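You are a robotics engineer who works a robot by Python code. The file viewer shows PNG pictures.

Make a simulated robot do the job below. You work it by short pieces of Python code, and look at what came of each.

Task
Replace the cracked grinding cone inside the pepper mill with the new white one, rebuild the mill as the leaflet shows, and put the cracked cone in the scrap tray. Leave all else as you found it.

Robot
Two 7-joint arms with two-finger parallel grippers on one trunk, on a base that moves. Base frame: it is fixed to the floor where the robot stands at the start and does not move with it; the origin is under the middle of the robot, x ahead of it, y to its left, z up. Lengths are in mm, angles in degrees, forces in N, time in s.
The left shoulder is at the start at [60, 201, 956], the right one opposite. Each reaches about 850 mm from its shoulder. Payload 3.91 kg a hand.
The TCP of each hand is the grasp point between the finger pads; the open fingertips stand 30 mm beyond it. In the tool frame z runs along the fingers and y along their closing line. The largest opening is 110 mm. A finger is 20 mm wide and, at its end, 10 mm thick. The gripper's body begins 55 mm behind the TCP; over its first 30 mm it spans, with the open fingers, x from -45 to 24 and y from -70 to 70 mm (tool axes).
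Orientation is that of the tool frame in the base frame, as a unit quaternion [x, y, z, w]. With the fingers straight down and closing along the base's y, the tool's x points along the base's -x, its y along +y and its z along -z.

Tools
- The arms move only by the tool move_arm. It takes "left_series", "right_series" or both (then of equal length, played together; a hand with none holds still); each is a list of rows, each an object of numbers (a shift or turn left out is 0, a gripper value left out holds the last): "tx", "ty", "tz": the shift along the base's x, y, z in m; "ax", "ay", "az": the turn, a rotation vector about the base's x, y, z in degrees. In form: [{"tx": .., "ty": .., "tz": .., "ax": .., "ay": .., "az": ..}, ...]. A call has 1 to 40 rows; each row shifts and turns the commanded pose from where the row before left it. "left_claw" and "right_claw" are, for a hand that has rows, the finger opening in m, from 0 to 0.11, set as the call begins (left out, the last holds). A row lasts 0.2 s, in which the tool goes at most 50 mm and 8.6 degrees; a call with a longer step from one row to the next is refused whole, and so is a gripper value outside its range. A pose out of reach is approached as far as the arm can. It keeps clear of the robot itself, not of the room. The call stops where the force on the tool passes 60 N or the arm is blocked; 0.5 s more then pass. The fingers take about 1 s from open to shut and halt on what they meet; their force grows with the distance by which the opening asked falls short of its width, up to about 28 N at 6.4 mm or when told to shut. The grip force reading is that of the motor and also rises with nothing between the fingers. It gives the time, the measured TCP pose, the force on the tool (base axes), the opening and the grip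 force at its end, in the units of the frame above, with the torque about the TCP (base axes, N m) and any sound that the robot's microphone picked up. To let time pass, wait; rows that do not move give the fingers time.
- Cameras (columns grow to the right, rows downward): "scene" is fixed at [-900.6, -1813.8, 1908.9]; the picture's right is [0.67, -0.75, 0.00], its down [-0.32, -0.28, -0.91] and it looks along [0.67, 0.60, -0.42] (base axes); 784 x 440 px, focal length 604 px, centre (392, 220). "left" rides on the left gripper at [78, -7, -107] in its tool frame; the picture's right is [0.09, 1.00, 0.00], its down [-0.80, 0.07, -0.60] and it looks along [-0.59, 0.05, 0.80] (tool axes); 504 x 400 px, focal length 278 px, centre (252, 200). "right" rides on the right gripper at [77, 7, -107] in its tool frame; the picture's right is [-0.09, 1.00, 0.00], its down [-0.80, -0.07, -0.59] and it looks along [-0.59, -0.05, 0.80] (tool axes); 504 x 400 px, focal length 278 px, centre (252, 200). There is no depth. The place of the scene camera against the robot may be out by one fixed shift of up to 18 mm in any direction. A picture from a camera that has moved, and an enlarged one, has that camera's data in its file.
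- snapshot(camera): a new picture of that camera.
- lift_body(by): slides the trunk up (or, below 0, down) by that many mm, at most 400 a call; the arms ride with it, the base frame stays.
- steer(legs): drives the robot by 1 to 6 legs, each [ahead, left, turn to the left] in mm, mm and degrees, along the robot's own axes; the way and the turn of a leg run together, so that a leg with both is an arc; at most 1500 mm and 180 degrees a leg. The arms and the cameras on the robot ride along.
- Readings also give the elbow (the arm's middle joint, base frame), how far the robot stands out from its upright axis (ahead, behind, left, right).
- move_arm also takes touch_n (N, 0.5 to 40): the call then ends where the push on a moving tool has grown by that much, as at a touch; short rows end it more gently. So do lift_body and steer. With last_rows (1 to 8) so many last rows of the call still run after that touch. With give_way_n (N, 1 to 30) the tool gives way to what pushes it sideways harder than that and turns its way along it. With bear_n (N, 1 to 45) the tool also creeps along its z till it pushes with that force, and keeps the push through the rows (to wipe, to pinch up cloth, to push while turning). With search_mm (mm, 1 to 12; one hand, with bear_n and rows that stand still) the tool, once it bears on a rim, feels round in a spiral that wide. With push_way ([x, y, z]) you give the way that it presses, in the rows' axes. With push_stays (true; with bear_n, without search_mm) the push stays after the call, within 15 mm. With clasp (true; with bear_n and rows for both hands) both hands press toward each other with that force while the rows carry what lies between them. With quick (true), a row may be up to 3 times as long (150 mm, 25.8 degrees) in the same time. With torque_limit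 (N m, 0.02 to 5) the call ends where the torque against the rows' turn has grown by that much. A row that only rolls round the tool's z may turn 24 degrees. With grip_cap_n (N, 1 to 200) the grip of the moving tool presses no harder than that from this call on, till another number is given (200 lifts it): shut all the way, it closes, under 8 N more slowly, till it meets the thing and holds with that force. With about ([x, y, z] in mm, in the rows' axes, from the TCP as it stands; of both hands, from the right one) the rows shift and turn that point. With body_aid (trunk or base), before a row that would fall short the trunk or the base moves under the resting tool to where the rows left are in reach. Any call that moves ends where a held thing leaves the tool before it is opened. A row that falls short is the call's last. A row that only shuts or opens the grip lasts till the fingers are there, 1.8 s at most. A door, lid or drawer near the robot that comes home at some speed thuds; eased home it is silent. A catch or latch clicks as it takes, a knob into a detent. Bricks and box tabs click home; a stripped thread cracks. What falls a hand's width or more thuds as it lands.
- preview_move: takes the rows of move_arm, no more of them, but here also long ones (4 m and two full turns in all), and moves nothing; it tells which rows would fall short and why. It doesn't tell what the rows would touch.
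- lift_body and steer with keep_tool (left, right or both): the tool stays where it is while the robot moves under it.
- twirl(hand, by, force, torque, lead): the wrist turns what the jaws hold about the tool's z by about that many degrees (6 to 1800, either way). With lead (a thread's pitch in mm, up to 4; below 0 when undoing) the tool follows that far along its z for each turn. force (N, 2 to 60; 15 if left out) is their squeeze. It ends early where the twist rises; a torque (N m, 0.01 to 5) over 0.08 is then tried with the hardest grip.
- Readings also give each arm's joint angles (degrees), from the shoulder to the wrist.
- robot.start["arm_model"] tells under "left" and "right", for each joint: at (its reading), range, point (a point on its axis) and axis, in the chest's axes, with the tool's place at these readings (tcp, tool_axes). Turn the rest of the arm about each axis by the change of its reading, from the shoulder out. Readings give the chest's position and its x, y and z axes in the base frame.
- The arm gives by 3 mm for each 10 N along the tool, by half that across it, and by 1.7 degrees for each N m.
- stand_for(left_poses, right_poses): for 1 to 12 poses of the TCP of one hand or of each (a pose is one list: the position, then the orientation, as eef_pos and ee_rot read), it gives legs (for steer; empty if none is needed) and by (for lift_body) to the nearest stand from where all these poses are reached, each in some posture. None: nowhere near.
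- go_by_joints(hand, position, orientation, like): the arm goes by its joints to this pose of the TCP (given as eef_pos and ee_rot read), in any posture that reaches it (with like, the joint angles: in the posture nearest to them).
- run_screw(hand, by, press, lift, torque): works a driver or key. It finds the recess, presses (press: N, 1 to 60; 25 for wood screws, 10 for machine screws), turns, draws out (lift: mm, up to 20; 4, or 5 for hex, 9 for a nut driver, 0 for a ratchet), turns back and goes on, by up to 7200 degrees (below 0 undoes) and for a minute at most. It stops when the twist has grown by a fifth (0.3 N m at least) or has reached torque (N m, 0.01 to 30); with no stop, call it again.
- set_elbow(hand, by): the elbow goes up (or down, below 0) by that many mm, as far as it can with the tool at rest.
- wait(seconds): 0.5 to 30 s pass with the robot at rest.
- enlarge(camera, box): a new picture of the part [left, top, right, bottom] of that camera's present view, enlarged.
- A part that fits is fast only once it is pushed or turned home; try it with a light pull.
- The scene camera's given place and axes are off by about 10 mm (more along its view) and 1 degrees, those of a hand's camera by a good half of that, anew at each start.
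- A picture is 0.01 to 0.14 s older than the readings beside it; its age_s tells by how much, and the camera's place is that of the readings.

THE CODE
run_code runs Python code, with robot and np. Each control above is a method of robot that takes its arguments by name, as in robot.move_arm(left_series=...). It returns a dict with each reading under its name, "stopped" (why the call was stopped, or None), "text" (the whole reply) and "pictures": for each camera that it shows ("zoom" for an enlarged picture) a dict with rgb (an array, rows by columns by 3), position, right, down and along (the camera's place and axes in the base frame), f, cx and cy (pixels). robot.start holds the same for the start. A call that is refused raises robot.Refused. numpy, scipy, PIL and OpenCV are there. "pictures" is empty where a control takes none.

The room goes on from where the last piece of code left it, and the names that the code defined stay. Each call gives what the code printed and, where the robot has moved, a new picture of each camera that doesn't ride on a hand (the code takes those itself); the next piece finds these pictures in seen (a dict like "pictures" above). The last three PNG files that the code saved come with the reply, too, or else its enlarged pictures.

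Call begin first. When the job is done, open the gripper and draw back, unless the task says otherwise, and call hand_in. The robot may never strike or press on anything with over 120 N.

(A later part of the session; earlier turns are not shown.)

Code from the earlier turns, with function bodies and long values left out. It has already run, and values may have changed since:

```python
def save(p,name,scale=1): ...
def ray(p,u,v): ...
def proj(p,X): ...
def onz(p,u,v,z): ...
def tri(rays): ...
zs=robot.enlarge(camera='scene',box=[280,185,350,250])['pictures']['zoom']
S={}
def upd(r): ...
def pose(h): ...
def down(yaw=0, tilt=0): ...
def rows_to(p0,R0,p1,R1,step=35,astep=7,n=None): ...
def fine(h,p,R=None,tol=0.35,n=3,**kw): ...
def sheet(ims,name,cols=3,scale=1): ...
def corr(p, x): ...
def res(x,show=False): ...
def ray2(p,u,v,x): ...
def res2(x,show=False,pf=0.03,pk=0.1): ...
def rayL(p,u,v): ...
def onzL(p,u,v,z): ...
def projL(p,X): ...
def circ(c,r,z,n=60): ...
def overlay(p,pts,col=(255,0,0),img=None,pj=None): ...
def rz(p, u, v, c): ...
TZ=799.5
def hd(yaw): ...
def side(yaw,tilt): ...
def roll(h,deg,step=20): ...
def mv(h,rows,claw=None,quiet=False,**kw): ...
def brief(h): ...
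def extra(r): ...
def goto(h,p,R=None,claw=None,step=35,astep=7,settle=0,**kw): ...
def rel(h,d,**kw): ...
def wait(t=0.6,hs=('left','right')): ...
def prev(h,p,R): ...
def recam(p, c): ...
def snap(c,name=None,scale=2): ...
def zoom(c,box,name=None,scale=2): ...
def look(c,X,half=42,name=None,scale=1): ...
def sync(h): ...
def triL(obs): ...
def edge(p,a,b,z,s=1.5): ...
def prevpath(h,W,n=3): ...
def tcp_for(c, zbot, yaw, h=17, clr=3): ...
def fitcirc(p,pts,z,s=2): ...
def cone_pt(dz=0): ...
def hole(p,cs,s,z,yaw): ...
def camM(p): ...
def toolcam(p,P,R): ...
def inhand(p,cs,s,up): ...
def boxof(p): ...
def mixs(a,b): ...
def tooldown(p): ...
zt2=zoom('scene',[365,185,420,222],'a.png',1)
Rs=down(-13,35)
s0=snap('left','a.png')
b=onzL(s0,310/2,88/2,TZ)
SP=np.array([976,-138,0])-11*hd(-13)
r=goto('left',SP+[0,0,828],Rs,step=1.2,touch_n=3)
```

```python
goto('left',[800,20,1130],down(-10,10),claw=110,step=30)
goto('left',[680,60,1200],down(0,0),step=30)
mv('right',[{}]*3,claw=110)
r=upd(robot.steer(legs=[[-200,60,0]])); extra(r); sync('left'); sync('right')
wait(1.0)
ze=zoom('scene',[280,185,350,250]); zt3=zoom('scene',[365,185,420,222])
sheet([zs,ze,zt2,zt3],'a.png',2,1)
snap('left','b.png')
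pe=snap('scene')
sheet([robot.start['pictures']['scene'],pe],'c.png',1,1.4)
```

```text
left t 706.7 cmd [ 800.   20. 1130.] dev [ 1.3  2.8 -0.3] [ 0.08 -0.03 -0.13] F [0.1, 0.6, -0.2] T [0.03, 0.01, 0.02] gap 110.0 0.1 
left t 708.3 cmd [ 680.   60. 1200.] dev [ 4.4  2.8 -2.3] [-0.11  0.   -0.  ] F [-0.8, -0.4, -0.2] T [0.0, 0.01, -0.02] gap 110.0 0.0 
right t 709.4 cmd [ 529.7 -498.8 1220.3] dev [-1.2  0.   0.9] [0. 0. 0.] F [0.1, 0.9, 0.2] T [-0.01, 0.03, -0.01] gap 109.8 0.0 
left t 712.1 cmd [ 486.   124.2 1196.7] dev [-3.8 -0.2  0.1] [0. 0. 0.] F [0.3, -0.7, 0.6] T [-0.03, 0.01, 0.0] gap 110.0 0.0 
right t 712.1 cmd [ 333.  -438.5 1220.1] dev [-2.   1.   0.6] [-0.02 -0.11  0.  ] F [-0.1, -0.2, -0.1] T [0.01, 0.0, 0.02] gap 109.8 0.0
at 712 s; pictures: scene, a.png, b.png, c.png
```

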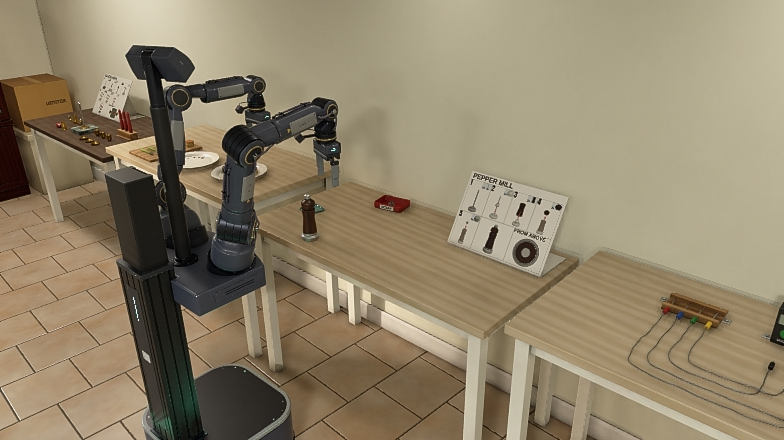

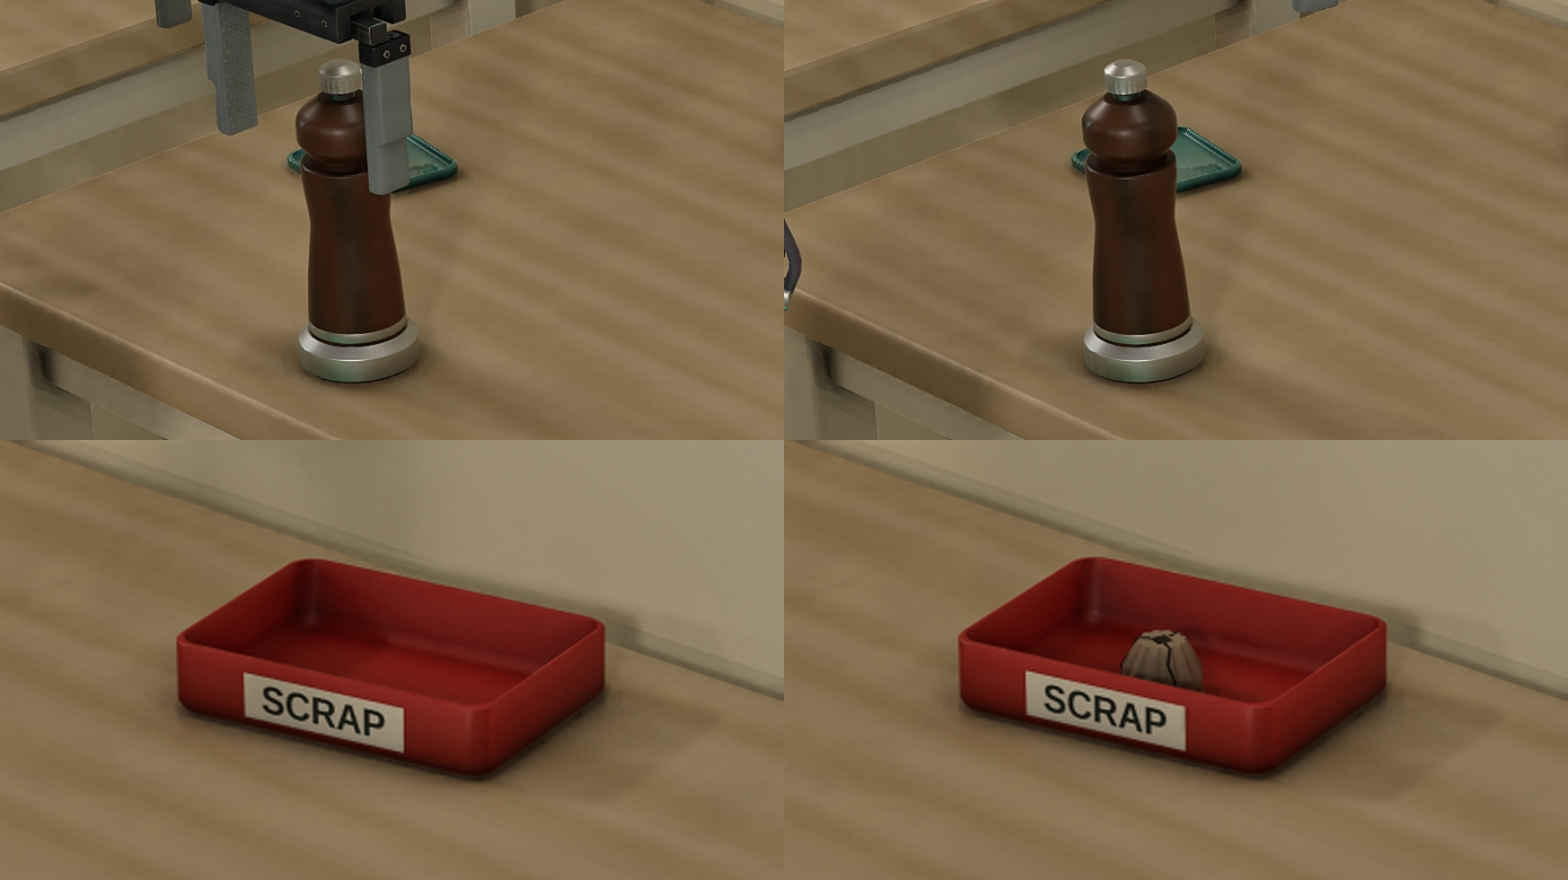

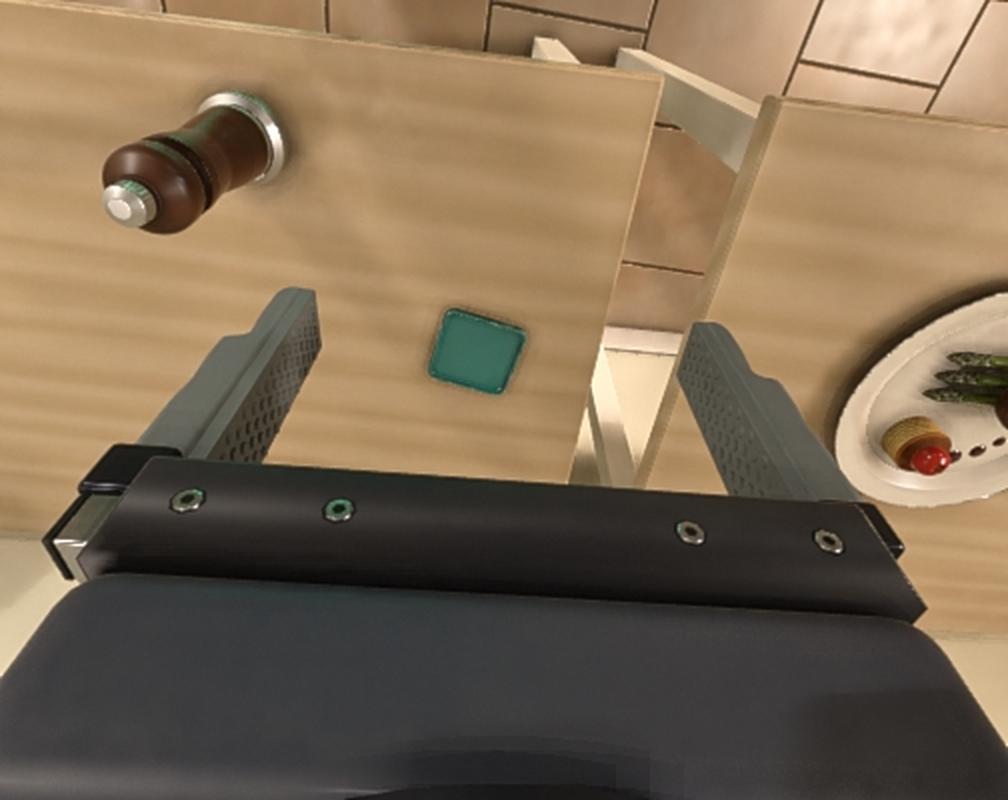

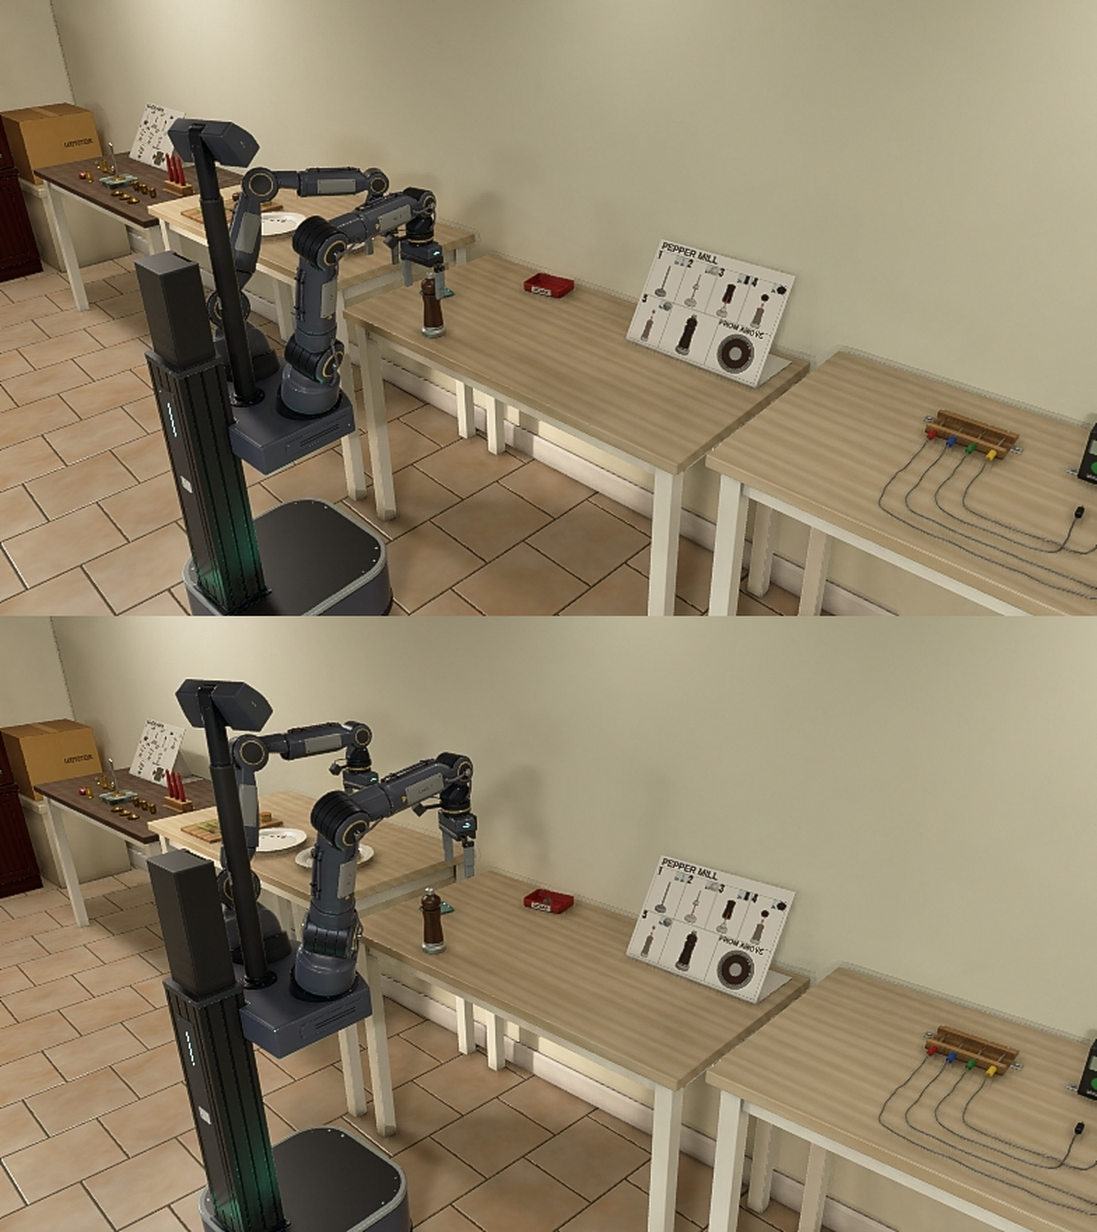

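Request:
hand_in()

```text
Handed in.
```

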